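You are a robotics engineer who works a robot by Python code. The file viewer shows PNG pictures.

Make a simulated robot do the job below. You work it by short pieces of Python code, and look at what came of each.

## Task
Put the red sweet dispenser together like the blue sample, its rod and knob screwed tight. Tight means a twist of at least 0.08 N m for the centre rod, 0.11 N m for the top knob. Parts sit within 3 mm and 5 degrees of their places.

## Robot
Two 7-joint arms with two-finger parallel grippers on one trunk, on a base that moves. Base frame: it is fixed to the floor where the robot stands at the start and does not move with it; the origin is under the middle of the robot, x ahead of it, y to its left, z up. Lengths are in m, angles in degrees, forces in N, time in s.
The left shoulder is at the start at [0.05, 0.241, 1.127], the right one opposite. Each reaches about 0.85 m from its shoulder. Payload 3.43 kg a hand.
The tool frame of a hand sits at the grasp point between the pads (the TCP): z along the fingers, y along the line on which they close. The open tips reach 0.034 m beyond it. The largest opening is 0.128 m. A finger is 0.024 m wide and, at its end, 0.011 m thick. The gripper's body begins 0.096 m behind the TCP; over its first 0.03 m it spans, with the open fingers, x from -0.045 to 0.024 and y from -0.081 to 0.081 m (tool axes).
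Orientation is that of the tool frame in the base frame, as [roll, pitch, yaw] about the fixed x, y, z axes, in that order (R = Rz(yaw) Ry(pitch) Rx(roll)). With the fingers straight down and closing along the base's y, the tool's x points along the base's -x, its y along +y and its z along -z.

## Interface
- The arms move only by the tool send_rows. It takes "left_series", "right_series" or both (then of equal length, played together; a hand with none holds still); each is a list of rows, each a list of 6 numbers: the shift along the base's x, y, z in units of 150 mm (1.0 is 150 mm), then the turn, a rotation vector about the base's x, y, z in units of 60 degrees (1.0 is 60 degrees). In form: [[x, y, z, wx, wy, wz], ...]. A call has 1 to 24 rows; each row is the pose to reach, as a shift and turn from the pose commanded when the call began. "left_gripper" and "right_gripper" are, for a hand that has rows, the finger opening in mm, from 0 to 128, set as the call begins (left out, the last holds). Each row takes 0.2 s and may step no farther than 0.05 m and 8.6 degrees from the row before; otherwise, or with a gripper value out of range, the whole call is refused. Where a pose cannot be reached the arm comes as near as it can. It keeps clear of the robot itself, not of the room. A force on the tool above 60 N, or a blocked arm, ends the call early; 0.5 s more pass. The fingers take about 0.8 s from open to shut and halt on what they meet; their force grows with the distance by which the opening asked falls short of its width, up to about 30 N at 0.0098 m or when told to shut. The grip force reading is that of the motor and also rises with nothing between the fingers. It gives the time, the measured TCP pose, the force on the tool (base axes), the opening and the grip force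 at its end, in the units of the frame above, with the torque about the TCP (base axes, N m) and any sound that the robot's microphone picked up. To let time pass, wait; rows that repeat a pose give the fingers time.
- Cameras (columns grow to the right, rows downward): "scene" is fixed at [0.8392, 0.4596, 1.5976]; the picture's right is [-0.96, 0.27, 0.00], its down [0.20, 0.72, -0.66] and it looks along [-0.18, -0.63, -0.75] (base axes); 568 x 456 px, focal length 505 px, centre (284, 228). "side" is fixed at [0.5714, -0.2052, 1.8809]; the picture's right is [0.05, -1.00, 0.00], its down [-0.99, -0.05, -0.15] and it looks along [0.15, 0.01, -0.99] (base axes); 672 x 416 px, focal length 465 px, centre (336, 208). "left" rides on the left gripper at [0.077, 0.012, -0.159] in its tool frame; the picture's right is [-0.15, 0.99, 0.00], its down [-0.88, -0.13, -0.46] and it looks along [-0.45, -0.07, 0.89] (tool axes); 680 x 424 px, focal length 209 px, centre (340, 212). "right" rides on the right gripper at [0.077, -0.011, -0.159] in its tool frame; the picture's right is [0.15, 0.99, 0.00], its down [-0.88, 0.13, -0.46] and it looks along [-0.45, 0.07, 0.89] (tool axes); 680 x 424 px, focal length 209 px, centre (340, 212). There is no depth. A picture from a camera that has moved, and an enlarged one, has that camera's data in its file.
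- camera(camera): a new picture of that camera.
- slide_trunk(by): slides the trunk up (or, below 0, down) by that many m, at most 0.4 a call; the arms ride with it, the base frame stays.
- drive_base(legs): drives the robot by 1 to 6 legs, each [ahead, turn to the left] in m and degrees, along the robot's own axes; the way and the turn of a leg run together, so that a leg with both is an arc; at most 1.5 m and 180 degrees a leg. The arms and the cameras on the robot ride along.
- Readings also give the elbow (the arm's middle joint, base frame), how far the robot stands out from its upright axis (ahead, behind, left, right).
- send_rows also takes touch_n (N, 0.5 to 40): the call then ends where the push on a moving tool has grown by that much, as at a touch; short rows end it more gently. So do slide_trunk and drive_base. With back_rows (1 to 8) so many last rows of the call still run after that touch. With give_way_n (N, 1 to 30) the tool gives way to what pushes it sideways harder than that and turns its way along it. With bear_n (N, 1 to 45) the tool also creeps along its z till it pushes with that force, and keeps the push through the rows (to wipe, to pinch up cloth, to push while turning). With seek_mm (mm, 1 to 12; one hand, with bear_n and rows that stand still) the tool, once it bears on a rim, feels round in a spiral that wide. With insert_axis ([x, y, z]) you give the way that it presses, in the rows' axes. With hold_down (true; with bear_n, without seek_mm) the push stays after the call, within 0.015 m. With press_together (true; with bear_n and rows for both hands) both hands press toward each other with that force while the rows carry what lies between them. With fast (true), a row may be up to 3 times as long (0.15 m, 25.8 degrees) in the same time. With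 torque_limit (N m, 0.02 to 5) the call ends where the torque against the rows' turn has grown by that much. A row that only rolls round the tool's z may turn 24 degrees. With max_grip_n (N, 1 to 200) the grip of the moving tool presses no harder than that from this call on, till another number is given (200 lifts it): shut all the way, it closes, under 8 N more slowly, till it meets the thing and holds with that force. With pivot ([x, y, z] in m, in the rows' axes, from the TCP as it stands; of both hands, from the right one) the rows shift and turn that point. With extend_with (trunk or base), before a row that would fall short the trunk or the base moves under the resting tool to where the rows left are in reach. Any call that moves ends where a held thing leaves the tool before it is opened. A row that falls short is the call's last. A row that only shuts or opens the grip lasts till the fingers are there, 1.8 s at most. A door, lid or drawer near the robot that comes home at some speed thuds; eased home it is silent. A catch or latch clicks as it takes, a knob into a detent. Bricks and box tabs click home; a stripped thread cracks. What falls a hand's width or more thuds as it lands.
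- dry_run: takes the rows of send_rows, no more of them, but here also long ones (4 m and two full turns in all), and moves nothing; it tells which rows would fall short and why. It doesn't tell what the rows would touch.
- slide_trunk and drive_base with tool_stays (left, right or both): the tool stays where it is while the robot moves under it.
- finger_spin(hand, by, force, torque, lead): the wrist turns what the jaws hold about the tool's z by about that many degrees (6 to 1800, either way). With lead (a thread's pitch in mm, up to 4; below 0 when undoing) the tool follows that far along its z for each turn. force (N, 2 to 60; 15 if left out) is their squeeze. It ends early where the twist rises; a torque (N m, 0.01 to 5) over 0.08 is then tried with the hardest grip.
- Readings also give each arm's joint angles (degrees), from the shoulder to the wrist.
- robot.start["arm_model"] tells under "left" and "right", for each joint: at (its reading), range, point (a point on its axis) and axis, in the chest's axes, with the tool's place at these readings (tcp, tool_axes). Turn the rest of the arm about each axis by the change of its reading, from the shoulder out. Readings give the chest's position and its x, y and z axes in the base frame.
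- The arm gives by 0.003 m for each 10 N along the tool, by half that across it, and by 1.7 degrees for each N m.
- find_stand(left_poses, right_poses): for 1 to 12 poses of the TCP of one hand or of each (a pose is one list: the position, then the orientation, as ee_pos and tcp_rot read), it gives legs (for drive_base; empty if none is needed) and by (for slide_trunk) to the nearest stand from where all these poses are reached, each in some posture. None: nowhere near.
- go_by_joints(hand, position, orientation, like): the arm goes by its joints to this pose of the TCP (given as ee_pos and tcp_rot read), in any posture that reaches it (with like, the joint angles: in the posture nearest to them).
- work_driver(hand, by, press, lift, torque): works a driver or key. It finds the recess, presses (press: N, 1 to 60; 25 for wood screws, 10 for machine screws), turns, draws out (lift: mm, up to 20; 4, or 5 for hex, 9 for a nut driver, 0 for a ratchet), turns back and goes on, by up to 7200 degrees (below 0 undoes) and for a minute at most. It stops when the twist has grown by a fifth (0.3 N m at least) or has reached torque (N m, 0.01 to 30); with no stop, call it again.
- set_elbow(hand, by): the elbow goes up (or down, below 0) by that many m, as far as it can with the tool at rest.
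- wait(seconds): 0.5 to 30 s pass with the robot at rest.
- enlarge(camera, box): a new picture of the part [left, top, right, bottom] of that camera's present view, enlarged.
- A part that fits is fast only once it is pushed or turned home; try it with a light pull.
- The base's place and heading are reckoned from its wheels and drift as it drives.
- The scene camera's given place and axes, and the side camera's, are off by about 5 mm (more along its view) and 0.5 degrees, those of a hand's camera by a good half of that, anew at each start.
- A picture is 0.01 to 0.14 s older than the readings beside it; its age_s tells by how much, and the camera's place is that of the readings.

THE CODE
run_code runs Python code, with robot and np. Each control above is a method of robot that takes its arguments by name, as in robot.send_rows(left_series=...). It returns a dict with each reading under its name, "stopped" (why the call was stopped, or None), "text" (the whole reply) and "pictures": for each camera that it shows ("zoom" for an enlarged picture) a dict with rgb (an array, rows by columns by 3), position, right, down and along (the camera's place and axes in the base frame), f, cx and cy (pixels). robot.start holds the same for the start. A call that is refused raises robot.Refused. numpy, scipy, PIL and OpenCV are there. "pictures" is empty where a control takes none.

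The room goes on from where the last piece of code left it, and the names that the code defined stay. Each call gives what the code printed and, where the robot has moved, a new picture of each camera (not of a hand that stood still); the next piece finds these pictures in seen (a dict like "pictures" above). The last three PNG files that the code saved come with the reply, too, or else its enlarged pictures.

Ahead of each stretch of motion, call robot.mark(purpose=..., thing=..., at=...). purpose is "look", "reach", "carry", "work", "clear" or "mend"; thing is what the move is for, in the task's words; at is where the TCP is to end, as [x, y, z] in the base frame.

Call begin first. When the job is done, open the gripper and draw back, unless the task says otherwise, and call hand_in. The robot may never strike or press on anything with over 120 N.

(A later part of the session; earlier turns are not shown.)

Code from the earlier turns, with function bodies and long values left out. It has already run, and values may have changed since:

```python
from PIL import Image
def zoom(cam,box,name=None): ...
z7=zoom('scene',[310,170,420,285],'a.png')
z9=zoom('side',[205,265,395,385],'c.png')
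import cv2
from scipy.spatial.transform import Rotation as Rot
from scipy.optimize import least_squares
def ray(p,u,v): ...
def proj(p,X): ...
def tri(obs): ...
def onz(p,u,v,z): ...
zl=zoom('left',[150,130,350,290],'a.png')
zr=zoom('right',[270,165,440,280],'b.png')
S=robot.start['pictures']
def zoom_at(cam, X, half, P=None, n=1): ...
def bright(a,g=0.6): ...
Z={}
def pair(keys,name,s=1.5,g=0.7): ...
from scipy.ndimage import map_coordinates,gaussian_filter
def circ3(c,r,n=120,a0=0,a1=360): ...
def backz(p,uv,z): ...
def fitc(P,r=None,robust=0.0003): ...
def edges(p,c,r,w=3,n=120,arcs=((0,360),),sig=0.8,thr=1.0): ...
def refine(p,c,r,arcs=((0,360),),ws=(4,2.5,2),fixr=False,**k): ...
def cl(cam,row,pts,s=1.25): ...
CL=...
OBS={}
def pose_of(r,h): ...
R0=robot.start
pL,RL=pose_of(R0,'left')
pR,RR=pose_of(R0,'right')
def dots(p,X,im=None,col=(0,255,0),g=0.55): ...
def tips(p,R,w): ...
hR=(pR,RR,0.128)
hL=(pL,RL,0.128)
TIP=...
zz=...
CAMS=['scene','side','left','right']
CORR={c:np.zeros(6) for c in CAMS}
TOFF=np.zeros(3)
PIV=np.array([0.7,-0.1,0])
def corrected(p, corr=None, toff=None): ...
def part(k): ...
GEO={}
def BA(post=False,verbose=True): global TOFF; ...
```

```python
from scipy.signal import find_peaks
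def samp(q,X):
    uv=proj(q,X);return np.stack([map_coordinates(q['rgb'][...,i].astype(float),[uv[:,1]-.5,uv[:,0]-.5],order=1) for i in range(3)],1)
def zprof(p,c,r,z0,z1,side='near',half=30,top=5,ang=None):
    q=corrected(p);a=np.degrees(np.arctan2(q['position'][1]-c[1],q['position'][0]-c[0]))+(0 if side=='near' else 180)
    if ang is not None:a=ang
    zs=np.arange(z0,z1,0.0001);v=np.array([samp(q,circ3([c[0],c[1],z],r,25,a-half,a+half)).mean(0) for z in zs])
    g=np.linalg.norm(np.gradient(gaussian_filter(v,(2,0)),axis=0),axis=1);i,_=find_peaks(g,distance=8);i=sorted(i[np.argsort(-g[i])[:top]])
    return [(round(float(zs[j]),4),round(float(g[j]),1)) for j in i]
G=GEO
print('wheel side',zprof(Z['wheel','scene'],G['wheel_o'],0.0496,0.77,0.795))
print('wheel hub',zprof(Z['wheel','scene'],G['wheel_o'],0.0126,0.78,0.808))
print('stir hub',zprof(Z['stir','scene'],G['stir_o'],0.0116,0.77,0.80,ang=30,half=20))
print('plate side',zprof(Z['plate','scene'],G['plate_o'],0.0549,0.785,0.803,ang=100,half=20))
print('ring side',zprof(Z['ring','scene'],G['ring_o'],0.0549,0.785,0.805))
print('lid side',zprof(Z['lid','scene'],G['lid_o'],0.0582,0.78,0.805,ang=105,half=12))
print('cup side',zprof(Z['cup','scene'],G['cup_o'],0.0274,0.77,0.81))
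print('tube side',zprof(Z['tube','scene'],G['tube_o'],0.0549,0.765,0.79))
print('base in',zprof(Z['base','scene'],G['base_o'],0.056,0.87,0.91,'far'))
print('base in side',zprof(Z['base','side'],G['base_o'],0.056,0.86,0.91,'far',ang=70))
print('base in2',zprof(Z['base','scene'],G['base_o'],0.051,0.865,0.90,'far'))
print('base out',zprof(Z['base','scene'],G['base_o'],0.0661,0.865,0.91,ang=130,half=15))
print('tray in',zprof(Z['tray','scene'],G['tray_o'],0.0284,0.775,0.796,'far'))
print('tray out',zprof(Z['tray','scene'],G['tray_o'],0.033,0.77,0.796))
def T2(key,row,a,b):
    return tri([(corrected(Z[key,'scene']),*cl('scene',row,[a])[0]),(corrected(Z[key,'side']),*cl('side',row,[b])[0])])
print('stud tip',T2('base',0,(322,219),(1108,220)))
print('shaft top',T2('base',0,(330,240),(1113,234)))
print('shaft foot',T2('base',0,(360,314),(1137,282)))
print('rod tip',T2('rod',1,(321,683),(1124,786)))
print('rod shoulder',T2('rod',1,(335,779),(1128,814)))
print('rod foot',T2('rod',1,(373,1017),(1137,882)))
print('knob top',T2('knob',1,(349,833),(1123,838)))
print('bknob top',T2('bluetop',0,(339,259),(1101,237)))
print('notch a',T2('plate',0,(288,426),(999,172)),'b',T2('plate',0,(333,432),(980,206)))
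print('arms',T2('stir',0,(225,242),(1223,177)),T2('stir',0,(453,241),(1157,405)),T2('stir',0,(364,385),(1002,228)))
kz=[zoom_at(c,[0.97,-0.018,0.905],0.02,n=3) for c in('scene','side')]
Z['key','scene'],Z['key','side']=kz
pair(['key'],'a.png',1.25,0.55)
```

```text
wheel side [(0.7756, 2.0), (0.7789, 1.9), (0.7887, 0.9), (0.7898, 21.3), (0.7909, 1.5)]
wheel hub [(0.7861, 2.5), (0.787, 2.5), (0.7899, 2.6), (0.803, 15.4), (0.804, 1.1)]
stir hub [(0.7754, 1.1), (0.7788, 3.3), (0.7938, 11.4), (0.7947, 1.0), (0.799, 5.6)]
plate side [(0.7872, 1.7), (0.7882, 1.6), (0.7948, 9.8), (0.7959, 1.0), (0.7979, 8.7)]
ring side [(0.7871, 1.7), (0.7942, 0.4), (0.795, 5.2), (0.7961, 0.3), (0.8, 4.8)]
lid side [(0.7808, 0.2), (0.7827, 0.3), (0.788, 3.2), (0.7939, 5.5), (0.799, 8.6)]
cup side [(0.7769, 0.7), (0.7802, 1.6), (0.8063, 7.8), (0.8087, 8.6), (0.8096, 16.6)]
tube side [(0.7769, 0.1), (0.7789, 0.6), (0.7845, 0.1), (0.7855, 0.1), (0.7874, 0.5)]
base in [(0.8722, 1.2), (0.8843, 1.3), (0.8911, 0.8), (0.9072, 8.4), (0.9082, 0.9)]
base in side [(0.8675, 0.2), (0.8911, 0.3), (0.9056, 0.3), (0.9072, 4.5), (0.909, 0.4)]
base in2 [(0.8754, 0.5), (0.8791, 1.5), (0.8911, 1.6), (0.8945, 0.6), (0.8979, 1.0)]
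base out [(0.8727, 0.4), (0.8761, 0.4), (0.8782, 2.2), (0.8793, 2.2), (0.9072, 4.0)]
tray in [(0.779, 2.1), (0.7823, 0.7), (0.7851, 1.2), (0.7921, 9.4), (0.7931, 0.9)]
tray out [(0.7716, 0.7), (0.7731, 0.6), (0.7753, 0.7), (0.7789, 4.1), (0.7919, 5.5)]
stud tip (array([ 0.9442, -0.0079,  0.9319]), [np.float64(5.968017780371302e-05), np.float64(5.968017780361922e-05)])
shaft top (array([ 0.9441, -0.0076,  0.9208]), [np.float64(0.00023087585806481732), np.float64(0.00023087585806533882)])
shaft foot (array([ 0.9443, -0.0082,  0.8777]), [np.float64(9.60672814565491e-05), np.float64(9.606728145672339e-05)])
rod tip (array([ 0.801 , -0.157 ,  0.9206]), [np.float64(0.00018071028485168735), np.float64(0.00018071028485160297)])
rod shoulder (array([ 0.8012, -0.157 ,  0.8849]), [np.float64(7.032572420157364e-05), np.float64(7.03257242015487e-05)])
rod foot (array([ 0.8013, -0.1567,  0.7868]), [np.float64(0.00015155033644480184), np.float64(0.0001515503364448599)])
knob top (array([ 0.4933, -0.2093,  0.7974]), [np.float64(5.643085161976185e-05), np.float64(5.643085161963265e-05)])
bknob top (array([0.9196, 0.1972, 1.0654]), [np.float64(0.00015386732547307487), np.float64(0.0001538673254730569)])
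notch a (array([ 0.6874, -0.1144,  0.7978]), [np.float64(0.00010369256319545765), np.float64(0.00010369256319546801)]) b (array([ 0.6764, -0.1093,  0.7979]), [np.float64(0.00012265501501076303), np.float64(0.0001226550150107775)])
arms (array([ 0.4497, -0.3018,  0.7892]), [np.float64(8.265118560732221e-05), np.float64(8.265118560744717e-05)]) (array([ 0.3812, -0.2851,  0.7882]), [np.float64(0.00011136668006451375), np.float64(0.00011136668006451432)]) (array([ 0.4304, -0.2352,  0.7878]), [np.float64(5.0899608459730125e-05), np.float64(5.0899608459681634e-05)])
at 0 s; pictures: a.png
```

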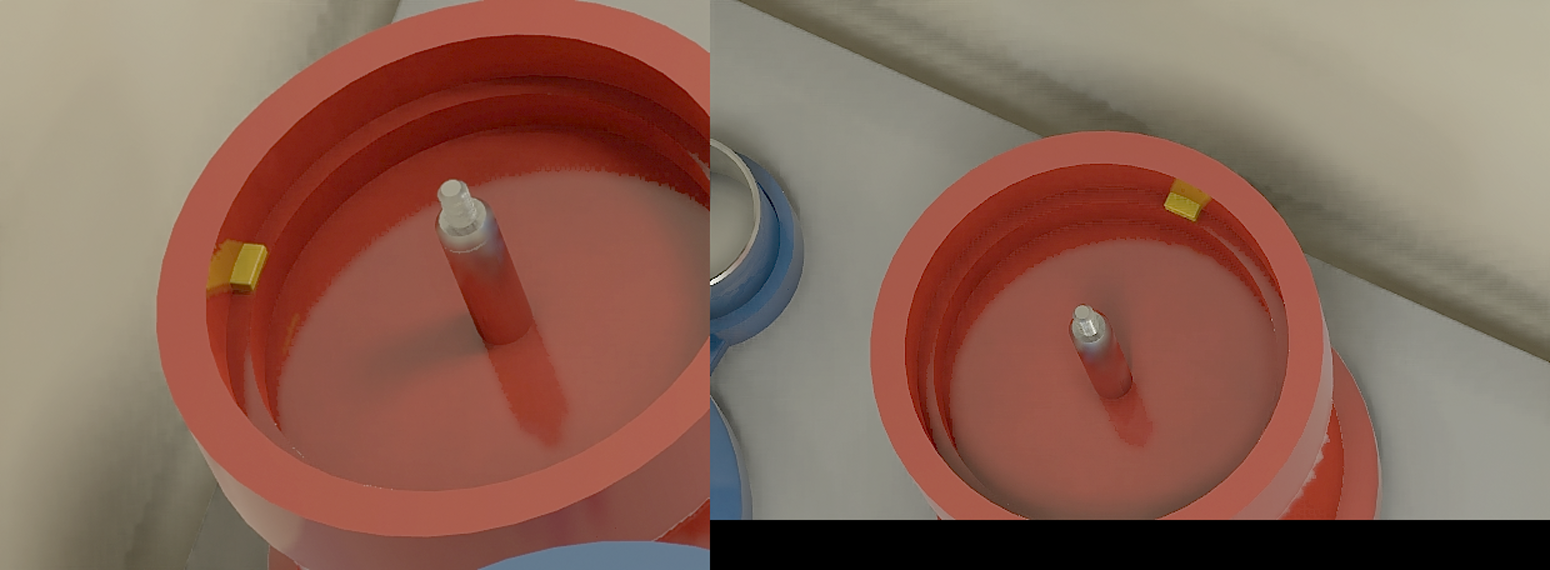

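```python
for c in S: S[c]['cam']=c
n_=np.array([0.923,-0.385]);t_=np.array([0.385,0.923])
ab=lambda X:np.round([X[:2]@n_,X[:2]@t_],3)
for cam,uv in (('left',(470,195)),('left',(580,0)),('right',(480,228)),('right',(655,68)),('side',(0,297)),('side',(38,234))):
    X=onz(corrected(S[cam]),*uv,0);print('wall foot',cam,X,ab(X))
for cam,uv in (('left',(628,237)),('side',(0,38)),('side',(22,0))):
    X=onz(corrected(S[cam]),*uv,0.779);print('table end',cam,X,ab(X))
for cam,uv in (('left',(458,172)),('left',(276,125))):
    X=onz(corrected(S[cam]),*uv,0);print('leg',cam,X,ab(X))
print('knee',tri([(corrected(S['side']),303,408),(corrected(S['left']),260,60)]))
print('key',T2('key',0,(266,245),(1165,210)),T2('key',0,(252,288),(1195,221)))
print('spout',T2('tray',1,(228,686),(1188,742)),T2('tray',1,(195,823),(1085,702)))
B=G['blid_o']
print('blue rim',zprof(Z['bluein','side'],B,0.0661,0.87,0.92,half=20),zprof(Z['bluein','side'],B,0.056,0.89,0.92,half=20))
print('blue ring inner',zprof(Z['bluein','side'],B,0.0458,0.885,0.915,ang=130,half=8),zprof(Z['bluein','side'],B,0.0458,0.885,0.915,half=20))
print('blue lid',zprof(Z['bluetop','scene'],B,0.0581,1.02,1.04))
print('blue arms',T2('bluein',1,(489,973),(1118,955)),onz(corrected(Z['bluein','side']),*cl('side',1,[(1238,763)])[0],0.9125)-B[:3],onz(corrected(Z['bluein','side']),*cl('side',1,[(1118,955)])[0],0.9125)-B[:3])
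q=corrected(Z['bluein','side']);c=onz(q,*cl('side',1,[(1398,673)])[0],0.8125);print('blue cup',refine(q,c,0.0274)[:2],c-B[:3])
def draw(p,circs,g=0.55,s=2,raw=False):
    q=p if raw else corrected(p);im=cv2.resize(bright(p['rgb'],g),None,fx=s,fy=s,interpolation=cv2.INTER_CUBIC)
    for c in circs:
        for u,v in proj(q,circ3(c[:3],c[3],60)): cv2.circle(im,(int((u*s-.5)*16),int((v*s-.5)*16)),14,(0,255,0),-1,cv2.LINE_AA,4)
    return im
Image.fromarray(draw(Z['bluein','side'],[[B[0],B[1],z,r] for z,r in((0.899,0.0458),(0.9025,0.018),(0.918,0.0116),(0.918,0.008),(0.9072,0.066))])).save('a.png')
```

```text
wall foot left [0.97   0.8487 0.    ] [0.569 1.157]
wall foot left [0.0899 1.1936 0.    ] [-0.377  1.136]
wall foot right [0.8424 0.862  0.    ] [0.446 1.12 ]
wall foot right [-0.1824  1.3106  0.    ] [-0.673  1.139]
wall foot side [0.4224 1.1232 0.    ] [-0.043  1.199]
wall foot side [0.6806 1.0119 0.    ] [0.239 1.196]
table end left [0.7577 0.8032 0.779 ] [0.39  1.033]
table end side [1.1251 0.6818 0.779 ] [0.776 1.063]
table end side [1.2322 0.6431 0.779 ] [0.89  1.068]
leg left [0.8053 0.7555 0.    ] [0.452 1.007]
leg left [ 0.3966 -0.2632  0.    ] [ 0.467 -0.09 ]
knee (array([ 0.192 , -0.1306,  0.4401]), [np.float64(0.0019636945784191682), np.float64(0.001963694578419121)])
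key (array([ 0.988 , -0.0234,  0.904 ]), [np.float64(0.0001260392053200342), np.float64(0.00012603920531979019)]) (array([ 0.9957, -0.0286,  0.8812]), [np.float64(0.0006994980618815024), np.float64(0.0006994980618817174)])
spout (array([0.8699, 0.0014, 0.8562]), [np.float64(0.0008898139635641566), np.float64(0.0008898139635642837)]) (array([0.8813, 0.0336, 0.8558]), [np.float64(0.0002414005025274707), np.float64(0.00024140050252733448)])
blue rim [(0.8731, 0.2), (0.8766, 0.4), (0.8788, 2.2), (0.8798, 0.8), (0.9075, 1.5)] [(0.9075, 3.6), (0.9106, 0.1), (0.9118, 0.1), (0.9153, 0.1), (0.9198, 0.4)]
blue ring inner [(0.8942, 0.1), (0.897, 0.9), (0.9015, 0.2), (0.9026, 0.2), (0.9036, 0.1)] [(0.8862, 2.8), (0.8983, 0.3), (0.8995, 3.0), (0.9006, 0.2), (0.9116, 1.6)]
blue lid [(1.0203, 0.1), (1.0232, 0.3), (1.0247, 0.4), (1.0305, 2.2), (1.0355, 1.8)]
blue arms (array([0.8791, 0.1936, 0.9124]), [np.float64(0.00013007622545854487), np.float64(0.0001300762254583248)]) [ 0.0231 -0.0334 -0.123 ] [-0.0405 -0.0037 -0.123 ]
blue cup (array([1.0163, 0.1509, 0.8125]), np.float64(0.027481304273435793)) [ 0.0967 -0.0465 -0.223 ]
at 0 s; pictures: a.png
```

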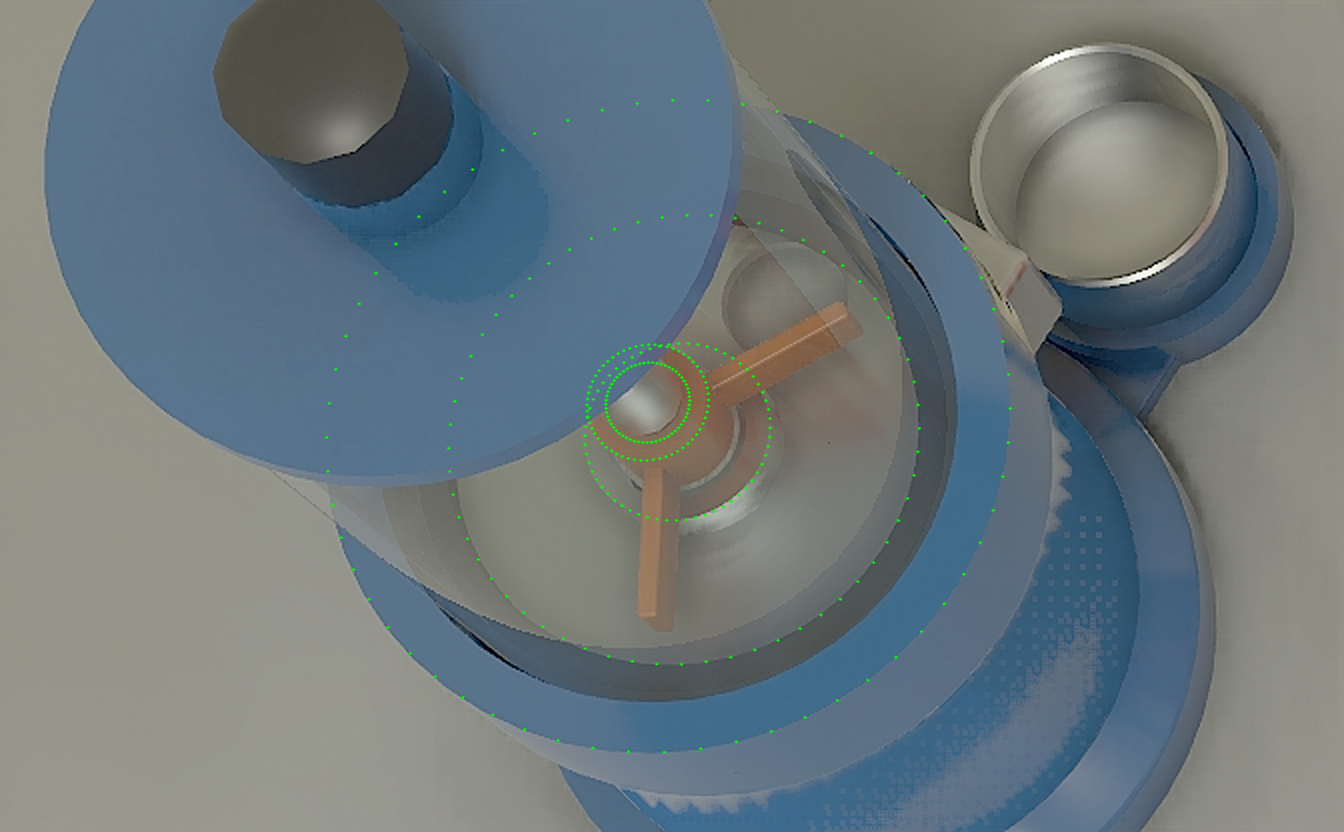

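```python
AM=robot.start['arm_model']['right'];Q0=np.array(AM['at']);RG=np.array(AM['range']);PT=np.array(AM['point']);AX=np.array(AM['axis']);AX/=np.linalg.norm(AX,axis=1)[:,None]
def rodr(a,t):
    K=np.array([[0,-a[2],a[1]],[a[2],0,-a[0]],[-a[1],a[0],0]]);return np.eye(3)+np.sin(t)*K+(1-np.cos(t))*K@K
def fk(q):
    R=np.eye(3);t=np.zeros(3);ps=[];axs=[]
    for i in range(7):
        ps.append(R@PT[i]+t);axs.append(R@AX[i])
        Ri=rodr(AX[i],np.radians(q[i]-Q0[i]));t=t+R@(PT[i]-Ri@PT[i]);R=R@Ri
    return R@np.array(AM['tcp'])+t,R@np.array(AM['tool_axes']).T,np.array(ps),np.array(axs)
RD=np.diag([-1.,1,-1])
def Rz(a):return Rot.from_euler('z',a,degrees=True).as_matrix()
def ik(p,R,q,it=30):
    q=np.array(q,float)
    for k in range(it):
        pp,RR_,ps,axs=fk(q);e=np.r_[p-pp,0.3*Rot.from_matrix(R@RR_.T).as_rotvec()]
        if np.linalg.norm(e)<2e-4:break
        J=np.vstack([np.cross(axs,pp-ps).T,0.3*axs.T]);dq=J.T@np.linalg.solve(J@J.T+1e-4*np.eye(6),e)
        q=np.clip(q+np.clip(np.degrees(dq),-10,10),RG[:,0]+2,RG[:,1]-2)
    return q,np.linalg.norm(e)
def trial(sh,h,cz,seq,show=False):
    c=np.r_[sh,cz]-Rz(h)@[0.05,-0.241,0];q=Q0.copy();p,R,_,_=fk(q);y=0;out=[]
    for name,P,psi in seq:
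        pt=Rz(-h)@(np.array(P)-c);yt=psi-h;worst=0
        for s in np.linspace(0,1,9)[1:]:
            q,e=ik(p+(pt-p)*s,Rz(y+(yt-y)*s)@RD,q);worst=max(worst,e)
        p,y=pt,yt;el=Rz(h)@fk(q)[2][3]+c
        out.append((worst,np.minimum(q-RG[:,0],RG[:,1]-q).min()))
        if show:print(name,np.round(q),round(worst,4),np.round(el,2),np.round(pt,2))
    return c,ab(c),np.array(out)
D=[0.944,-0.008]
seq=[('tray',[0.844,0.03,0.83],-21),('wheel',[0.5,-0.097,0.826],-10),('D',D+[0.93],-6),('plate',[0.66,-0.157,0.83],30),('D',D+[0.93],-55),('ring',[0.645,-0.296,0.83],-7),('D',D+[0.93],-10),
('stir',[0.42,-0.274,0.825],-50),('D',D+[0.95],4),('rod',[0.80,-0.157,0.87],0),('D',D+[1.02],20),('tube',[0.67,0.114,0.9],0),('tubeup',[0.67,0.114,1.2],0),('D',D+[1.2],0),('lid',[0.786,-0.301,0.835],0),('D',D+[1.1],0),('knob',[0.493,-0.209,0.815],0),('D',D+[1.09],20),('D',D+[1.09],-80)]
for sh,h in (([0.42,0.12],10),([0.42,0.08],25),([0.42,0.04],40)):
    print(sh,h);r=trial(sh,h,1.19,seq,True);print(r[0],r[1])
```

```text
[0.42, 0.12] 10
tray [ -63.  129.   25.   93.  -70.   47. -125.] 0.0001 [ 0.65 -0.08  1.26] [ 0.45 -0.4  -0.36]
wheel [   3.  126.  -82.  136. -134.   14. -111.] 0.0001 [ 0.46 -0.14  1.36] [ 0.09 -0.47 -0.36]
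D [ -59.  145.  -19.   67. -162.  -53.  -12.] 0.1686 [ 0.67 -0.02  1.3 ] [ 0.54 -0.46 -0.26]
plate [ -41.  138.  -44.  109. -162.  -16.  -95.] 0.1514 [ 0.61 -0.07  1.35] [ 0.24 -0.56 -0.36]
D [ -59.  145.  -19.   67. -162.  -53.   37.] 0.1685 [ 0.67 -0.02  1.3 ] [ 0.54 -0.46 -0.26]
ring [ -44.  125.  -52.   81. -162.  -35.  -67.] 0.1397 [ 0.59 -0.12  1.3 ] [ 0.2  -0.69 -0.36]
D [ -59.  145.  -19.   67. -162.  -53.   -8.] 0.1686 [ 0.67 -0.02  1.3 ] [ 0.54 -0.46 -0.26]
stir [   4.  121. -104.  102. -157.  -21.  -59.] 0.1403 [ 0.45 -0.15  1.33] [-0.02 -0.63 -0.36]
D [ -57.  145.  -19.   67. -162.  -55.  -22.] 0.1712 [ 0.67 -0.02  1.31] [ 0.54 -0.46 -0.24]
rod [ -53.  145.  -34.   85. -162.  -38.  -48.] 0.1568 [ 0.66 -0.03  1.33] [ 0.38 -0.58 -0.32]
D [ -50.  145.  -21.   66. -162.  -63.  -37.] 0.1808 [ 0.65 -0.03  1.34] [ 0.54 -0.46 -0.17]
tube [ -33.  145.  -10.  135. -162.  -14.  -11.] 0.2145 [ 0.6  -0.03  1.39] [ 0.3  -0.29 -0.29]
tubeup [  14.  145.   -9.  104. -162.  -90.    5.] 0.3109 [ 0.41 -0.07  1.44] [ 0.3  -0.29  0.01]
D [ -41.  145.  -26.   47. -162.  -90.  -16.] 0.2974 [ 0.63 -0.03  1.37] [ 0.54 -0.46  0.01]
lid [ -64.  128.  -29.   50. -162.  -53.  -56.] 0.1803 [ 0.63 -0.1   1.26] [ 0.34 -0.72 -0.36]
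D [ -44.  145.  -23.   60. -162.  -74.  -16.] 0.1905 [ 0.64 -0.03  1.36] [ 0.54 -0.46 -0.09]
knob [  -9.  124.  -83.  114. -162.  -10.  -94.] 0.1822 [ 0.49 -0.14  1.34] [ 0.06 -0.58 -0.38]
D [ -45.  145.  -23.   61. -162.  -73.  -36.] 0.1894 [ 0.64 -0.03  1.35] [ 0.54 -0.46 -0.1 ]
D [ -45.  145.  -23.   61. -162.  -73.   64.] 0.1894 [ 0.64 -0.03  1.35] [ 0.54 -0.46 -0.1 ]
[0.3289 0.3487 1.19  ] [0.169 0.448]
[0.42, 0.08] 25
tray [ -57.  118.   19.   94.  -74.   49. -118.] 0.0002 [ 0.66 -0.11  1.26] [ 0.41 -0.47 -0.36]
wheel [  16.  127. -100.  142. -155.   19.  -85.] 0.0086 [ 0.48 -0.18  1.35] [ 0.05 -0.44 -0.36]
D [ -57.  145.  -27.   68. -162.  -53.  -11.] 0.102 [0.7  0.   1.31] [ 0.49 -0.54 -0.26]
plate [ -29.  132.  -57.  116. -162.  -11.  -91.] 0.0924 [ 0.62 -0.09  1.36] [ 0.17 -0.56 -0.36]
D [ -57.  145.  -27.   68. -162.  -53.   38.] 0.102 [0.7  0.   1.31] [ 0.49 -0.54 -0.26]
ring [ -23.  121.  -74.   91. -162.  -29.  -66.] 0.0798 [ 0.59 -0.14  1.32] [ 0.1  -0.68 -0.36]
D [ -57.  145.  -27.   68. -162.  -53.   -7.] 0.102 [0.7  0.   1.31] [ 0.49 -0.54 -0.26]
stir [  27.  129. -129.  111. -160.  -14.  -58.] 0.0877 [ 0.44 -0.19  1.35] [-0.1  -0.56 -0.36]
D [ -54.  145.  -28.   68. -162.  -55.  -20.] 0.1082 [0.69 0.   1.32] [ 0.49 -0.54 -0.24]
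rod [ -45.  141.  -44.   91. -162.  -34.  -45.] 0.0967 [ 0.67 -0.03  1.34] [ 0.29 -0.62 -0.32]
D [ -47.  145.  -31.   67. -162.  -63.  -35.] 0.1285 [ 0.67 -0.01  1.35] [ 0.49 -0.54 -0.17]
tube [ -32.  145.  -15.  136. -162.  -13.   -2.] 0.1931 [ 0.63 -0.02  1.39] [ 0.29 -0.32 -0.29]
tubeup [  14.  145.  -14.  103. -162.  -90.   15.] 0.3124 [ 0.46 -0.1   1.44] [ 0.29 -0.32  0.01]
D [ -39.  145.  -38.   48. -162.  -91.  -14.] 0.2975 [ 0.65 -0.02  1.37] [ 0.49 -0.54  0.01]
lid [ -54.  121.  -45.   63. -162.  -46.  -56.] 0.1448 [ 0.65 -0.11  1.26] [ 0.22 -0.74 -0.36]
D [ -42.  145.  -34.   62. -162.  -74.  -14.] 0.146 [ 0.66 -0.01  1.36] [ 0.49 -0.54 -0.09]
knob [  14.  126. -108.  122. -162.   -2.  -93.] 0.1547 [ 0.49 -0.18  1.35] [-0.01 -0.53 -0.38]
D [ -42.  145.  -34.   63. -162.  -73.  -34.] 0.1508 [ 0.66 -0.01  1.36] [ 0.49 -0.54 -0.1 ]
D [ -42.  145.  -34.   63. -162.  -73.   66.] 0.1442 [ 0.66 -0.01  1.36] [ 0.49 -0.54 -0.1 ]
[0.2728 0.2773 1.19  ] [0.145 0.361]
[0.42, 0.04] 40
tray [ -44.  104.   11.   95.  -82.   56. -110.] 0.0001 [ 0.67 -0.15  1.23] [ 0.37 -0.52 -0.36]
wheel [ -24.   84.   -9.  142. -139.   72.  -80.] 0.2974 [ 0.62 -0.19  1.15] [ 0.02 -0.4  -0.36]
D [ -44.  113.   15.   69.  -61.   69. -149.] 0.2203 [ 0.68 -0.11  1.27] [ 0.42 -0.61 -0.26]
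plate [  39.  125.  -97.  121.  -88.   34. -170.] 0.0379 [ 0.51 -0.23  1.32] [ 0.11 -0.55 -0.36]
D [  51.   75.  -43.   69. -102.   95.  -96.] 0.0002 [ 0.67 -0.14  1.14] [ 0.42 -0.61 -0.26]
ring [  74.  137. -114.  100.  -83.   54. -170.] 0.0282 [ 0.4  -0.27  1.24] [ 0.01 -0.64 -0.36]
D [  76.   79.  -77.   69.  -92.   88. -140.] 0.0001 [ 0.67 -0.14  1.18] [ 0.42 -0.61 -0.26]
stir [  47.  145. -143.  120.  -54.   10. -170.] 0.0199 [ 0.39 -0.23  1.35] [-0.15 -0.48 -0.36]
D [ -39.  121.    0.   69.  -48.   64. -164.] 0.0001 [ 0.68 -0.09  1.3 ] [ 0.42 -0.61 -0.24]
rod [   6.  119.  -61.   97.  -52.   40. -170.] 0.0002 [ 0.6  -0.18  1.33] [ 0.21 -0.64 -0.32]
D [ -35.  111.   24.   67.  -69.   85. -170.] 0.0172 [ 0.67 -0.13  1.28] [ 0.42 -0.61 -0.17]
tube [  -5.   77.   -2.  136. -104.   94.  -95.] 0.0002 [ 0.63 -0.18  1.12] [ 0.29 -0.35 -0.29]
tubeup [ 153.   72. -110.  116.  -54.  113.  -91.] 0.0407 [ 0.65 -0.15  1.29] [ 0.29 -0.35  0.01]
D [ 146.   56. -143.   44.  -69.  108. -162.] 0.018 [ 0.67 -0.08  1.33] [ 0.42 -0.61  0.01]
lid [ 102.  119. -115.   73.  -91.   74. -170.] 0.076 [ 0.5  -0.26  1.15] [ 0.11 -0.74 -0.36]
D [ 106.   73.  -82.   61.  -98.  113. -153.] 0.0403 [ 0.69 -0.12  1.22] [ 0.42 -0.61 -0.09]
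knob [  52.  145. -131.  130. -108.   22. -156.] 0.022 [ 0.39 -0.23  1.33] [-0.05 -0.48 -0.38]
D [  91.   72.  -62.   62. -104.  113. -170.] 0.0266 [ 0.69 -0.11  1.2 ] [ 0.42 -0.61 -0.1 ]
D [  99.   73.  -73.   62. -100.  113.  -73.] 0.0076 [ 0.69 -0.12  1.21] [ 0.42 -0.61 -0.1 ]
[0.2268 0.1925 1.19  ] [0.135 0.265]
at 0 s; pictures: none, as the robot has not moved
```

```python
import time
def dry(hand,sh,h,seq,dz=0):
    sy=0.241 if hand=='left' else -0.241
    c=np.r_[sh,dz]-Rz(h)@[0.05,sy,0];p0=pL if hand=='left' else pR
    rows=[list((Rz(-h)@(np.array(P)-c)-p0)/0.15)+[0,0,(psi-h)/60] for _,P,psi in seq]
    try: r=robot.dry_run(**{hand+'_series':rows})
    except robot.Refused as e: return c,str(e)
    return c,r
sR=[('tray',[0.844,0.03,0.83],-21),('wheel',[0.5,-0.097,0.826],-40),('D',D+[0.93],-36),('plate',[0.66,-0.157,0.83],-10),('D',D+[0.93],-95),('stir',[0.42,-0.274,0.825],-90),('D',D+[0.95],-36)]
t=time.time();c,r=dry('right',[0.42,0.08],25,sR);print(time.time()-t,c,r if isinstance(r,str) else {k:v for k,v in r.items() if k!='pictures'})
sL=[('tray',[0.844,0.03,0.83],-21),('wheel',[0.5,-0.097,0.826],-20),('D',D+[0.93],-16),('plate',[0.66,-0.157,0.83],60),('D',D+[0.93],-25),('stir',[0.42,-0.274,0.825],-60),('D',D+[0.95],-6)]
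t=time.time();c,r=dry('left',[0.44,0.16],-50,sL);print(time.time()-t,c,r if isinstance(r,str) else {k:v for k,v in r.items() if k!='pictures'})
```

```text
0.9284987449645996 [0.2728 0.2773 0.    ] {'stopped': None, 'text': 'right hand would fall short: row 2, 3 (row 2: joint 4 at its end (1 is at the shoulder); short by 0.08 m and 4.0 degrees; another posture of the arm reaches the last pose; with extend_with the robot looks for a place from which the rows are in reach)', 'right hand would fall short': 'row 2, 3 (row 2: joint 4 at its end (1 is at the shoulder); short by 0.08 m and 4.0 degrees; another posture of the arm reaches the last pose; with extend_with the robot looks for a place from which the rows are in reach)'}
0.32753896713256836 [0.2232 0.0434 0.    ] {'stopped': None, 'text': 'every row is in reach', 'every row is in reach': ''}
at 0 s; pictures: scene, side
```

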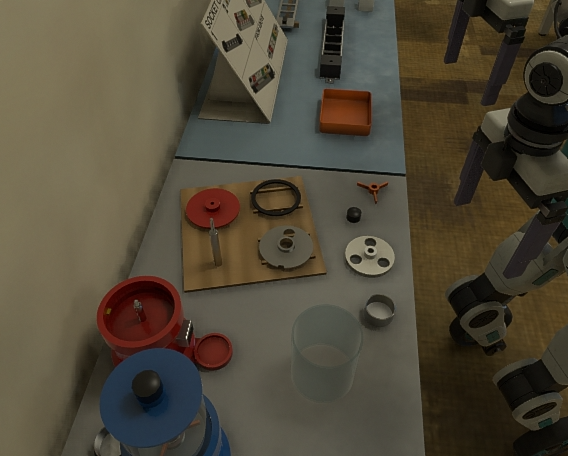

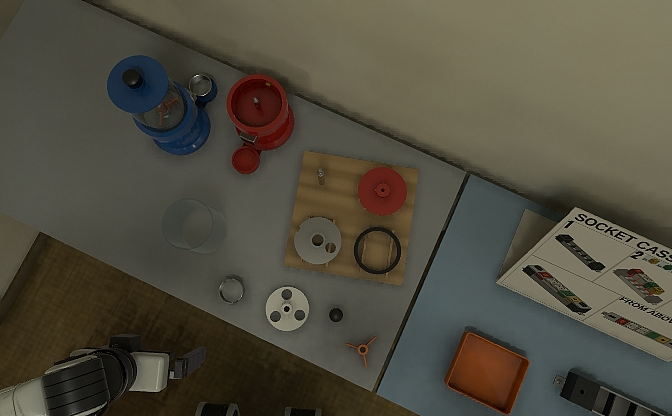

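```python
sL=[('cup',[0.533,0.032,0.825],-21),('tray',[0.844,0.03,0.83],-21),('wheel',[0.5,-0.097,0.826],-14),('D',D+[0.93],-10),('plate',[0.66,-0.157,0.83],70),('D',D+[0.93],-15),('ring',[0.645,-0.296,0.83],-7),('D',D+[0.93],-10),
('stir',[0.42,-0.274,0.825],-60),('D',D+[0.95],-6),('rod',[0.80,-0.157,0.87],30),('D',D+[1.02],70),('D',D+[1.02],-20),('tube',[0.67,0.114,0.88],0),('tubeup',[0.67,0.114,1.16],0),('D',D+[1.16],0),('lid',[0.786,-0.301,0.835],0),('D',D+[1.1],0),('knob',[0.493,-0.209,0.815],0),('D',D+[1.09],70),('D',D+[1.09],-20)]
ps=[list(P)+[180,0,180+psi] for n,P,psi in sL if n!='D']+[D+[0.93,180,0,170],D+[1.16,180,0,180]]
print(len(ps),robot.find_stand(left_poses=ps)['text'])
print(robot.find_stand(left_poses=[p for p in ps if p[0]>0.7])['text'])
print(robot.find_stand(left_poses=[[1.05,-0.05,0.93,180,0,180]])['text'])
print(robot.find_stand(left_poses=[[1.15,-0.09,0.93,180,0,180]])['text'])
for sh,h in (([0.44,0.16],-50),([0.42,0.15],-50),([0.42,0.15],-60),([0.44,0.17],-65),([0.42,0.14],-75)):
  for dz in (0,0.06):
    c,r=dry('left',sh,h,sL,dz);print(sh,h,dz,c,ab(c),r if isinstance(r,str) else r['text'][:200])
q=corrected(S['scene'])
def ony(q,u,v,y):
    o,d=ray(q,u,v);return o+d*(y-o[1])/d[1]
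for uv in ((448,295),(470,273),(487,258),(503,238),(522,230)):print(uv,ony(q,*uv,-0.13),ony(q,*uv,-0.18))
zz=zoom('left',[130,95,300,150],'a.png');zz['cam']='left';zleg=zz
zz=zoom('right',[335,0,475,120],'b.png');zz['cam']='right';zknee=zz
zz=zoom('scene',[430,170,568,350],'c.png')
for n in 'abc': Image.fromarray(bright(np.array(Image.open(n+'.png')),0.55)).save(n+'.png')
```

```text
Traceback (most recent call last):
  File "code16", line 5, in <module>
    print(len(ps),robot.find_stand(left_poses=ps)['text'])
                  ~~~~~~~~~~~~~~~~^^^^^^^^^^^^^^^
Refused: left_poses must be a list of 1 to 12 entries
at 0 s; pictures: none, as the robot has not moved
```

```python
ps=ps[:1]+ps[2:]
print(len(ps),robot.find_stand(left_poses=ps)['text'])
print(robot.find_stand(left_poses=[p for p in ps if p[0]>0.7])['text'])
print(robot.find_stand(left_poses=[[1.05,-0.05,0.93,180,0,180]])['text'])
print(robot.find_stand(left_poses=[[1.15,-0.09,0.93,180,0,180]])['text'])
for sh,h in (([0.44,0.16],-50),([0.42,0.15],-50),([0.42,0.15],-60),([0.44,0.17],-65),([0.42,0.14],-75)):
  for dz in (0,0.06):
    c,r=dry('left',sh,h,sL,dz);print(sh,h,dz,c,ab(c),r if isinstance(r,str) else r['text'][:200])
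q=corrected(S['scene'])
def ony(q,u,v,y):
    o,d=ray(q,u,v);return o+d*(y-o[1])/d[1]
for uv in ((448,295),(470,273),(487,258),(503,238),(522,230)):print(uv,ony(q,*uv,-0.13),ony(q,*uv,-0.18))
zz=zoom('left',[130,95,300,150],'a.png');zz['cam']='left';zleg=zz
zz=zoom('right',[335,0,475,120],'b.png');zz['cam']='right';zknee=zz
zz=zoom('scene',[430,170,568,350],'c.png')
for n in 'abc': Image.fromarray(bright(np.array(Image.open(n+'.png')),0.55)).save(n+'.png')
```

```text
12 legs: None
by: None
legs: [[0.0, 18.4], [0.2372, 0.0], [0.0, -108.4]]
by: 0.1
legs: [[0.0, 36.9], [0.375, 0.0], [0.0, -126.9]]
by: 0.0
legs: None
by: None
[0.44, 0.16] -50 0 [0.2232 0.0434 0.    ] [0.189 0.126] row 10 goes too far
[0.44, 0.16] -50 0.06 [0.2232 0.0434 0.06  ] [0.189 0.126] row 10 goes too far
[0.42, 0.15] -50 0 [0.2032 0.0334 0.    ] [0.175 0.109] row 10 goes too far
[0.42, 0.15] -50 0.06 [0.2032 0.0334 0.06  ] [0.175 0.109] row 10 goes too far
[0.42, 0.15] -60 0 [0.1863 0.0728 0.    ] [0.144 0.139] row 10 goes too far
[0.42, 0.15] -60 0.06 [0.1863 0.0728 0.06  ] [0.144 0.139] row 10 goes too far
[0.44, 0.17] -65 0 [0.2004 0.1135 0.    ] [0.141 0.182] row 10 goes too far
[0.44, 0.17] -65 0.06 [0.2004 0.1135 0.06  ] [0.141 0.182] row 10 goes too far
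[0.42, 0.14] -75 0 [0.1743 0.1259 0.    ] [0.112 0.183] row 10 goes too far
[0.42, 0.14] -75 0.06 [0.1743 0.1259 0.06  ] [0.112 0.183] row 10 goes too far
(448, 295) [ 0.2248 -0.13    0.4832] [ 0.1733 -0.18    0.3889]
(470, 273) [ 0.1873 -0.13    0.5684] [ 0.1327 -0.18    0.4813]
(487, 258) [ 0.1575 -0.13    0.6202] [ 0.1003 -0.18    0.5375]
(503, 238) [ 0.1401 -0.13    0.6915] [ 0.0815 -0.18    0.6147]
(522, 230) [ 0.0961 -0.13    0.707 ] [ 0.0337 -0.18    0.6315]
at 0 s; pictures: scene, side, a.png, b.png, c.png
```

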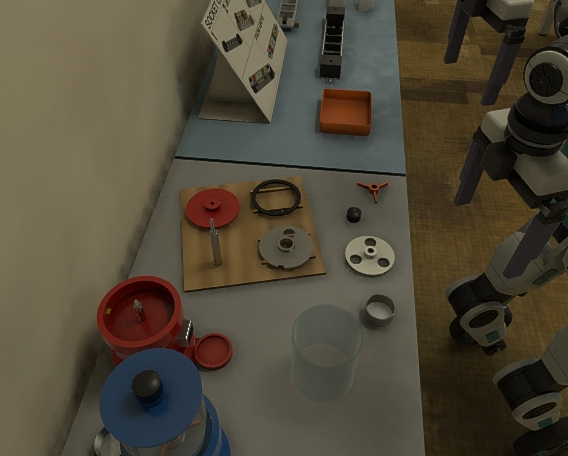

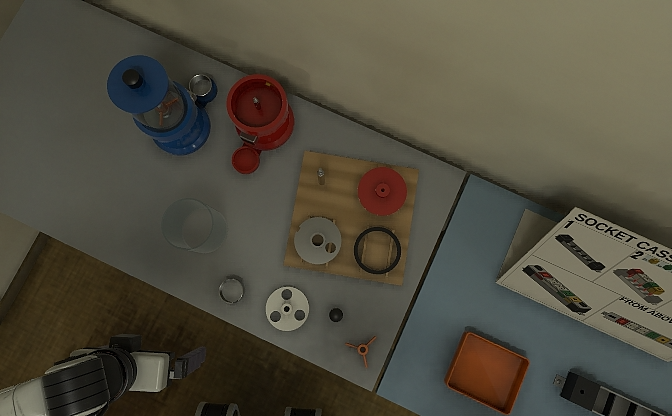

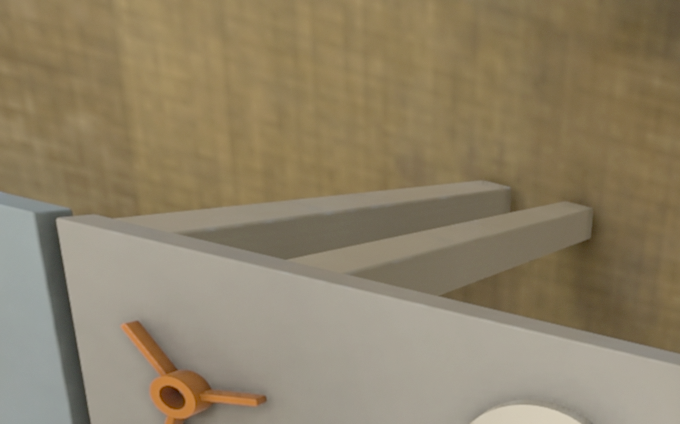

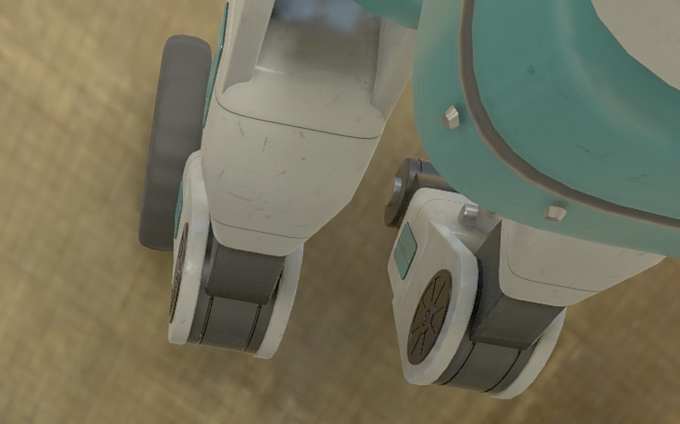

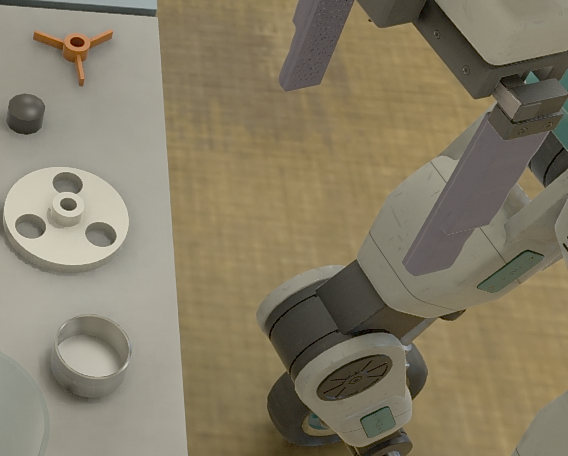

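```python
q=corrected(zleg)
for uv in ((485,181),(511,187),(566,202),(593,207),(591,238)):X=onz(q,*uv,0);print('leg',X,ab(X))
q=corrected(zknee)
for uv in ((170,342),(270,358),(408,385),(515,398)):print('knee',onz(q,*uv,0.44))
for uv in ((140,243),(168,38)):print('wheel',onz(q,*uv,0.125))
print('thigh',onz(q,217,100,0.68),onz(q,382,137,0.68))
for sh,h in (([0.44,0.16],-50),([0.42,0.15],-50),([0.42,0.15],-60),([0.44,0.17],-60),([0.46,0.19],-65),([0.42,0.14],-75)):
  for dz in (0,0.06):
    out=[]
    for part_ in (sL[:8],sL[7:16],sL[15:]):
        c,r=dry('left',sh,h,part_,dz);out.append(r if isinstance(r,str) else r['text'].replace('left hand would fall short: ','')[:130])
    print(sh,h,dz,c,ab(c),out)
```

```text
leg [ 0.3284 -0.3809  0.    ] [ 0.45  -0.225]
leg [ 0.3403 -0.3486  0.    ] [ 0.448 -0.191]
leg [ 0.3686 -0.2805  0.    ] [ 0.448 -0.117]
leg [ 0.3798 -0.2458  0.    ] [ 0.445 -0.081]
leg [ 0.4177 -0.2593  0.    ] [ 0.485 -0.079]
knee [ 0.1833 -0.1855  0.44  ]
knee [ 0.1823 -0.0841  0.44  ]
knee [0.1852 0.0602 0.44  ]
knee [0.1806 0.1722 0.44  ]
wheel [ 0.0658 -0.2244  0.125 ]
wheel [-0.1361 -0.2251  0.125 ]
thigh [ 0.0586 -0.1963  0.68  ] [ 0.0609 -0.0888  0.68  ]
[0.44, 0.16] -50 0 [0.2232 0.0434 0.    ] [0.189 0.126] ['row 1, 2 (row 1: joint 4 at its end (1 is at the shoulder); short by 0.104 m and 8.0 degrees; another posture of the arm reaches t', 'every row is in reach', 'every row is in reach']
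[0.44, 0.16] -50 0.06 [0.2232 0.0434 0.06  ] [0.189 0.126] ['row 1, 2 (row 1: joint 4 at its end (1 is at the shoulder); short by 0.108 m and 7.0 degrees; another posture of the arm reaches t', 'every row is in reach', 'every row is in reach']
[0.42, 0.15] -50 0 [0.2032 0.0334 0.    ] [0.175 0.109] ['row 1, 2 (row 1: joint 4 at its end (1 is at the shoulder); short by 0.105 m and 8.0 degrees; another posture of the arm reaches t', 'every row is in reach', 'every row is in reach']
[0.42, 0.15] -50 0.06 [0.2032 0.0334 0.06  ] [0.175 0.109] ['row 1 (row 1: joint 4 at its end (1 is at the shoulder); short by 0.104 m and 7.0 degrees; another posture of the arm reaches the ', 'every row is in reach', 'every row is in reach']
[0.42, 0.15] -60 0 [0.1863 0.0728 0.    ] [0.144 0.139] ['row 1, 2 (row 1: joint 4 at its end (1 is at the shoulder); short by 0.118 m and 12.0 degrees; another posture of the arm reaches ', 'every row is in reach', 'every row is in reach']
[0.42, 0.15] -60 0.06 [0.1863 0.0728 0.06  ] [0.144 0.139] ['row 1, 2 (row 1: joint 4 at its end (1 is at the shoulder); short by 0.125 m and 12.0 degrees; another posture of the arm reaches ', 'every row is in reach', 'every row is in reach']
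[0.44, 0.17] -60 0 [0.2063 0.0928 0.    ] [0.155 0.165] ['row 1, 2 (row 1: joint 4 at its end (1 is at the shoulder); short by 0.103 m and 11.0 degrees; another posture of the arm reaches ', 'every row is in reach', 'every row is in reach']
[0.44, 0.17] -60 0.06 [0.2063 0.0928 0.06  ] [0.155 0.165] ['row 1, 2 (row 1: joint 4 at its end (1 is at the shoulder); short by 0.102 m and 10.0 degrees; another posture of the arm reaches ', 'every row is in reach', 'every row is in reach']
[0.46, 0.19] -65 0 [0.2204 0.1335 0.    ] [0.152 0.208] ['row 1, 2 (row 1: joint 4 at its end (1 is at the shoulder); short by 0.087 m and 11.0 degrees; another posture of the arm reaches ', 'row 7 (row 7: joint 4 at its end (1 is at the shoulder); short by 0.005 m and 0.0 degrees; another posture of the arm reaches the ', 'every row is in reach']
[0.46, 0.19] -65 0.06 [0.2204 0.1335 0.06  ] [0.152 0.208] ['row 1 (row 1: joint 4 at its end (1 is at the shoulder); short by 0.076 m and 9.0 degrees; another posture of the arm reaches the ', 'row 8 (row 8: joint 4 at its end (1 is at the shoulder); short by 0.245 m and 0.0 degrees; another posture of the arm reaches the ', 'every row is in reach']
[0.42, 0.14] -75 0 [0.1743 0.1259 0.    ] [0.112 0.183] ['row 1, 2 (row 1: joint 4 at its end (1 is at the shoulder); short by 0.159 m and 20.0 degrees; another posture of the arm reaches ', 'every row is in reach', 'row 1 (row 1: joint 1, 3, 6 at its end (1 is at the shoulder); short by 0.159 m and 18.0 degrees; another posture of the arm reach']
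[0.42, 0.14] -75 0.06 [0.1743 0.1259 0.06  ] [0.112 0.183] ['row 1, 2 (row 1: joint 4 at its end (1 is at the shoulder); short by 0.173 m and 20.0 degrees; another posture of the arm reaches ', 'every row is in reach', 'every row is in reach']
at 0 s; pictures: scene, side
```

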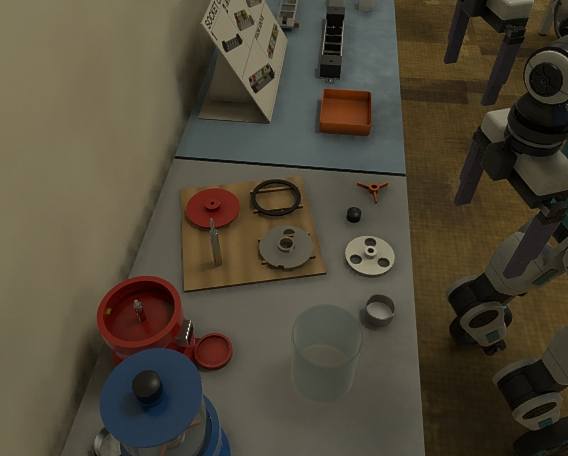

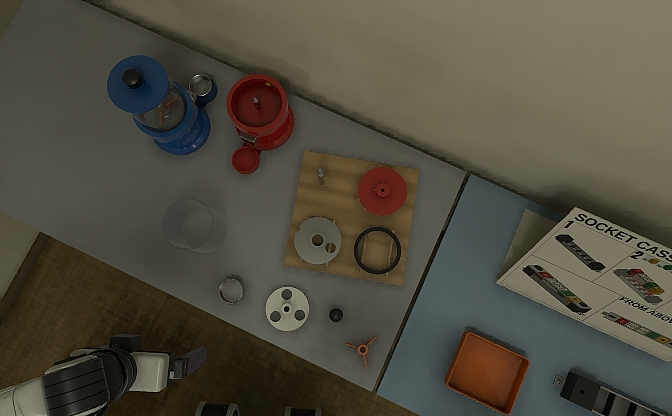

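```python
LAST=robot.start
def st(r=None):
    r=LAST if r is None else r
    p,R=pose_of(r,'left');E=R@RD.T;rv=Rot.from_matrix(E).as_euler('zyx',degrees=True)
    print('t',r.get('clock'),'pos',p,'psi,tiltY,tiltX',np.round(rv,2),'F',r['left_force'],'M',r['left_moment'],'w',r['left_grip_width'],'gf',r['left_grip_force'],'stop',r['stopped'])
    print('   q',r['left_joint angles'],'elbow',r['left_elbow'],'chest',r.get('chest position'))
    ex={k:v for k,v in r.items() if k not in robot.start and k!='pictures'}
    if ex:print('   ',ex)
def psi_now():
    p,R=pose_of(LAST,'left');return Rot.from_matrix(R@RD.T).as_euler('zyx',degrees=True)[0]
def blend(W,rad=0.06):
    W=[np.array(w,float) for w in W];P=[W[0]]
    for i in range(1,len(W)-1):
        a,b,c=W[i-1],W[i],W[i+1];la=np.linalg.norm(b-a);lc=np.linalg.norm(c-b)
        ra=min(rad,la*(0.6 if i==1 else 0.5));rc=min(rad,lc*(0.6 if i==len(W)-2 else 0.5))
        s=b+(a-b)/la*ra;e=b+(c-b)/lc*rc
        for t in np.linspace(0,1,20):P.append((1-t)**2*s+2*t*(1-t)*b+t*t*e)
    P.append(W[-1]);return np.array(P)
def plan(W,psi=None,step=0.04,rad=0.06,turn=(0,1),nmin=2,R1=None):
    p,R=pose_of(LAST,'left');P=blend([p]+list(W),rad);s=np.r_[0,np.cumsum(np.linalg.norm(np.diff(P,axis=0),axis=1))];L=max(s[-1],1e-9)
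    if R1 is None:R1=R if psi is None else Rz(psi)@RD
    rv=Rot.from_matrix(R1@R.T).as_rotvec()
    for n in range(nmin,25):
        k=np.arange(n)+0.5;v=np.minimum(1,np.minimum(k/2,(n-k)/3));u=np.cumsum(v)/v.sum()
        X=np.stack([np.interp(u*L,s,P[:,i]) for i in range(3)],1);X[-1]=P[-1]
        tt=np.clip(((np.arange(n)+1)/n-turn[0])/(turn[1]-turn[0]),0,1);w=0.6*tt+0.4*(3*tt**2-2*tt**3)
        ds=np.linalg.norm(np.diff(np.vstack([p,X]),axis=0),axis=1).max();da=np.diff(np.r_[0,w]).max()*np.degrees(np.linalg.norm(rv))
        if ds<=step and da<=8.3:break
    assert ds<0.0499 and da<8.59,(ds,da)
    return [list(map(float,np.r_[(x-p)/0.15,np.degrees(rv)*ww/60])) for x,ww in zip(X,w)]
def send(rows,**k):
    global LAST
    LAST=robot.send_rows(left_series=rows,**k);st();return LAST
def go(W,psi=None,grip=None,step=0.04,rad=0.06,turn=(0,1),nmin=2,R1=None,check=True,**k):
    rows=plan(W,psi,step,rad,turn,nmin,R1)
    if check:
        d=robot.dry_run(left_series=rows)['text'];assert 'every row' in d,d
    if grip is not None:k['left_gripper']=grip
    return send(rows,**k)
def grip(w,**k): return send([[0]*6],left_gripper=w,**k)
def mark(pu,th,at): robot.mark(purpose=pu,thing=th,at=[float(round(a,4)) for a in at])
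cup=np.r_[G['cup_o'][:2],0.8245]
mark('reach','cup',cup)
go([cup+[0,0,0.09],cup],psi=10,grip=85,turn=(0,0.8))
```

```text
t 2.5 pos [0.5331 0.0319 0.8249] psi,tiltY,tiltX [ 9.9   0.05 -0.31] F [-0.2, -0.2, 0.4] M [0.01, 0.02, -0.04] w 0.0852 gf 0.1 stop None
   q [89.6, 9.2, -102.5, 67.5, -85.4, 78.2, -112.4] elbow [0.3564, 0.2702, 1.1194] chest [0.0009, 0.0007, 1.1257]
    {"left joints allow a turn about the tool's z of": [60.0, -280.0]}
at 2 s; pictures: scene, left, side
```

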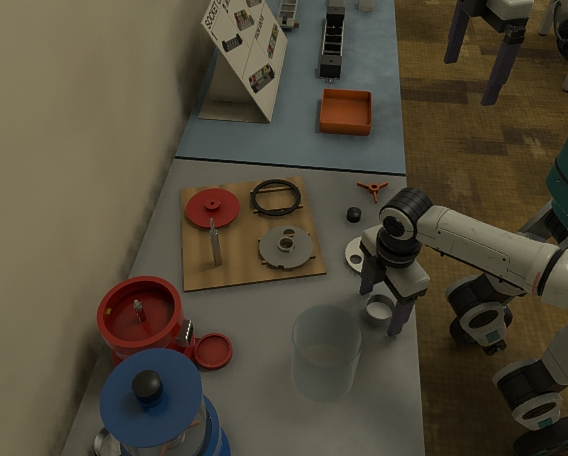

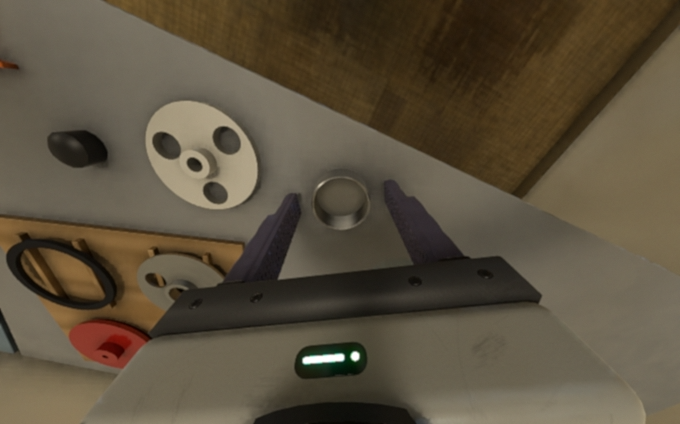

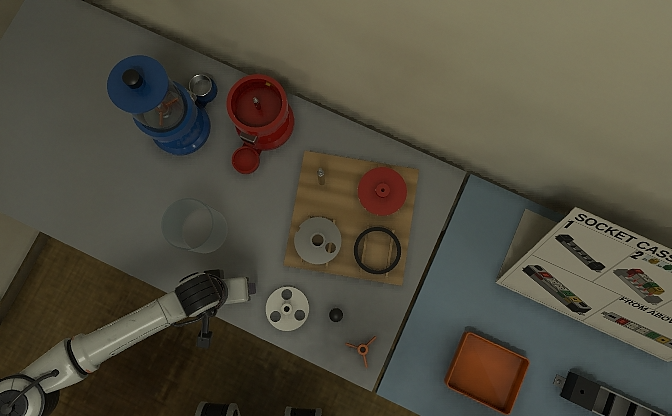

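```python
POST=False
def shot(cam,X,half,n=2):
    p=zoom_at(cam,X,half,n=n);p['post']=POST;return p
def look(k,cam='left',arcs=((0,360),),half=None,add=False,ws=(5,3,2),p=None,g=None,fixr=False):
    g=GEO[k] if g is None else np.array(g,float)
    if p is None:p=shot(cam,g[:3],half or g[3]*1.5)
    c,r,uv,sd,fr=refine(corrected(p),g[:3],g[3],arcs=arcs,ws=ws,fixr=fixr)
    print(k,cam,'c',c,'d(mm)',np.round((c-g[:3])[:2]*1e3,2),'dr',round((r-g[3])*1e3,2),'sd',round(sd*1e3,2),'inl',round(fr,2),len(uv))
    if add:OBS[k].append((p,uv))
    return p,np.r_[c,r],uv
def save(ims,name='a.png',cols=2):
    H=max(i.shape[0] for i in ims);W=max(i.shape[1] for i in ims)
    ims=[np.pad(i,((0,H-i.shape[0]),(0,W-i.shape[1]),(0,0))) for i in ims]
    cols=min(cols,len(ims))
    while len(ims)%cols:ims.append(np.zeros_like(ims[0]))
    Image.fromarray(np.vstack([np.hstack(ims[i:i+cols]) for i in range(0,len(ims),cols)])).save(name)
tmp={}
for k in ('cup_o','wheel_o','wheel_i','ring_o','lid_i'):
    tmp[k]=look(k,half=GEO[k][3]*1.8)
pp,RRl=pose_of(LAST,'left');h1=(pp,RRl,LAST['left_grip_width'])
ft=shot('left',pp+RRl@[0,0,0.034],0.04);fs=shot('scene',pp+RRl@[0,0,0.034],0.04)
def dtip(p,h):
    return dots(corrected(p),np.array([h[0]+h[1]@[sx*0.0116,sy*(h[2]/2+0.0011),0.034] for sy in(1,-1) for sx in (1,-1)]))
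save([draw(tmp[k][0],[GEO[k]],s=1) for k in ('wheel_o','ring_o','lid_i','cup_o')]+[dtip(ft,h1),dtip(fs,h1)])
```

```text
cup_o left c [0.5328 0.033  0.8064] d(mm) [0.2  0.83] dr -0.01 sd 0.12 inl 0.81 84
wheel_o left c [ 0.5007 -0.0964  0.7898] d(mm) [0.52 0.49] dr 0.13 sd 0.07 inl 1.0 120
wheel_i left c [ 0.5005 -0.0963  0.803 ] d(mm) [0.39 0.57] dr 0.07 sd 0.02 inl 1.0 120
ring_o left c [ 0.6463 -0.2968  0.8   ] d(mm) [ 1.34 -0.71] dr 0.26 sd 0.16 inl 1.0 118
lid_i left c [ 0.7886 -0.3029  0.8109] d(mm) [ 3.01 -1.65] dr -0.03 sd 0.04 inl 1.0 120
at 2 s; pictures: a.png
```

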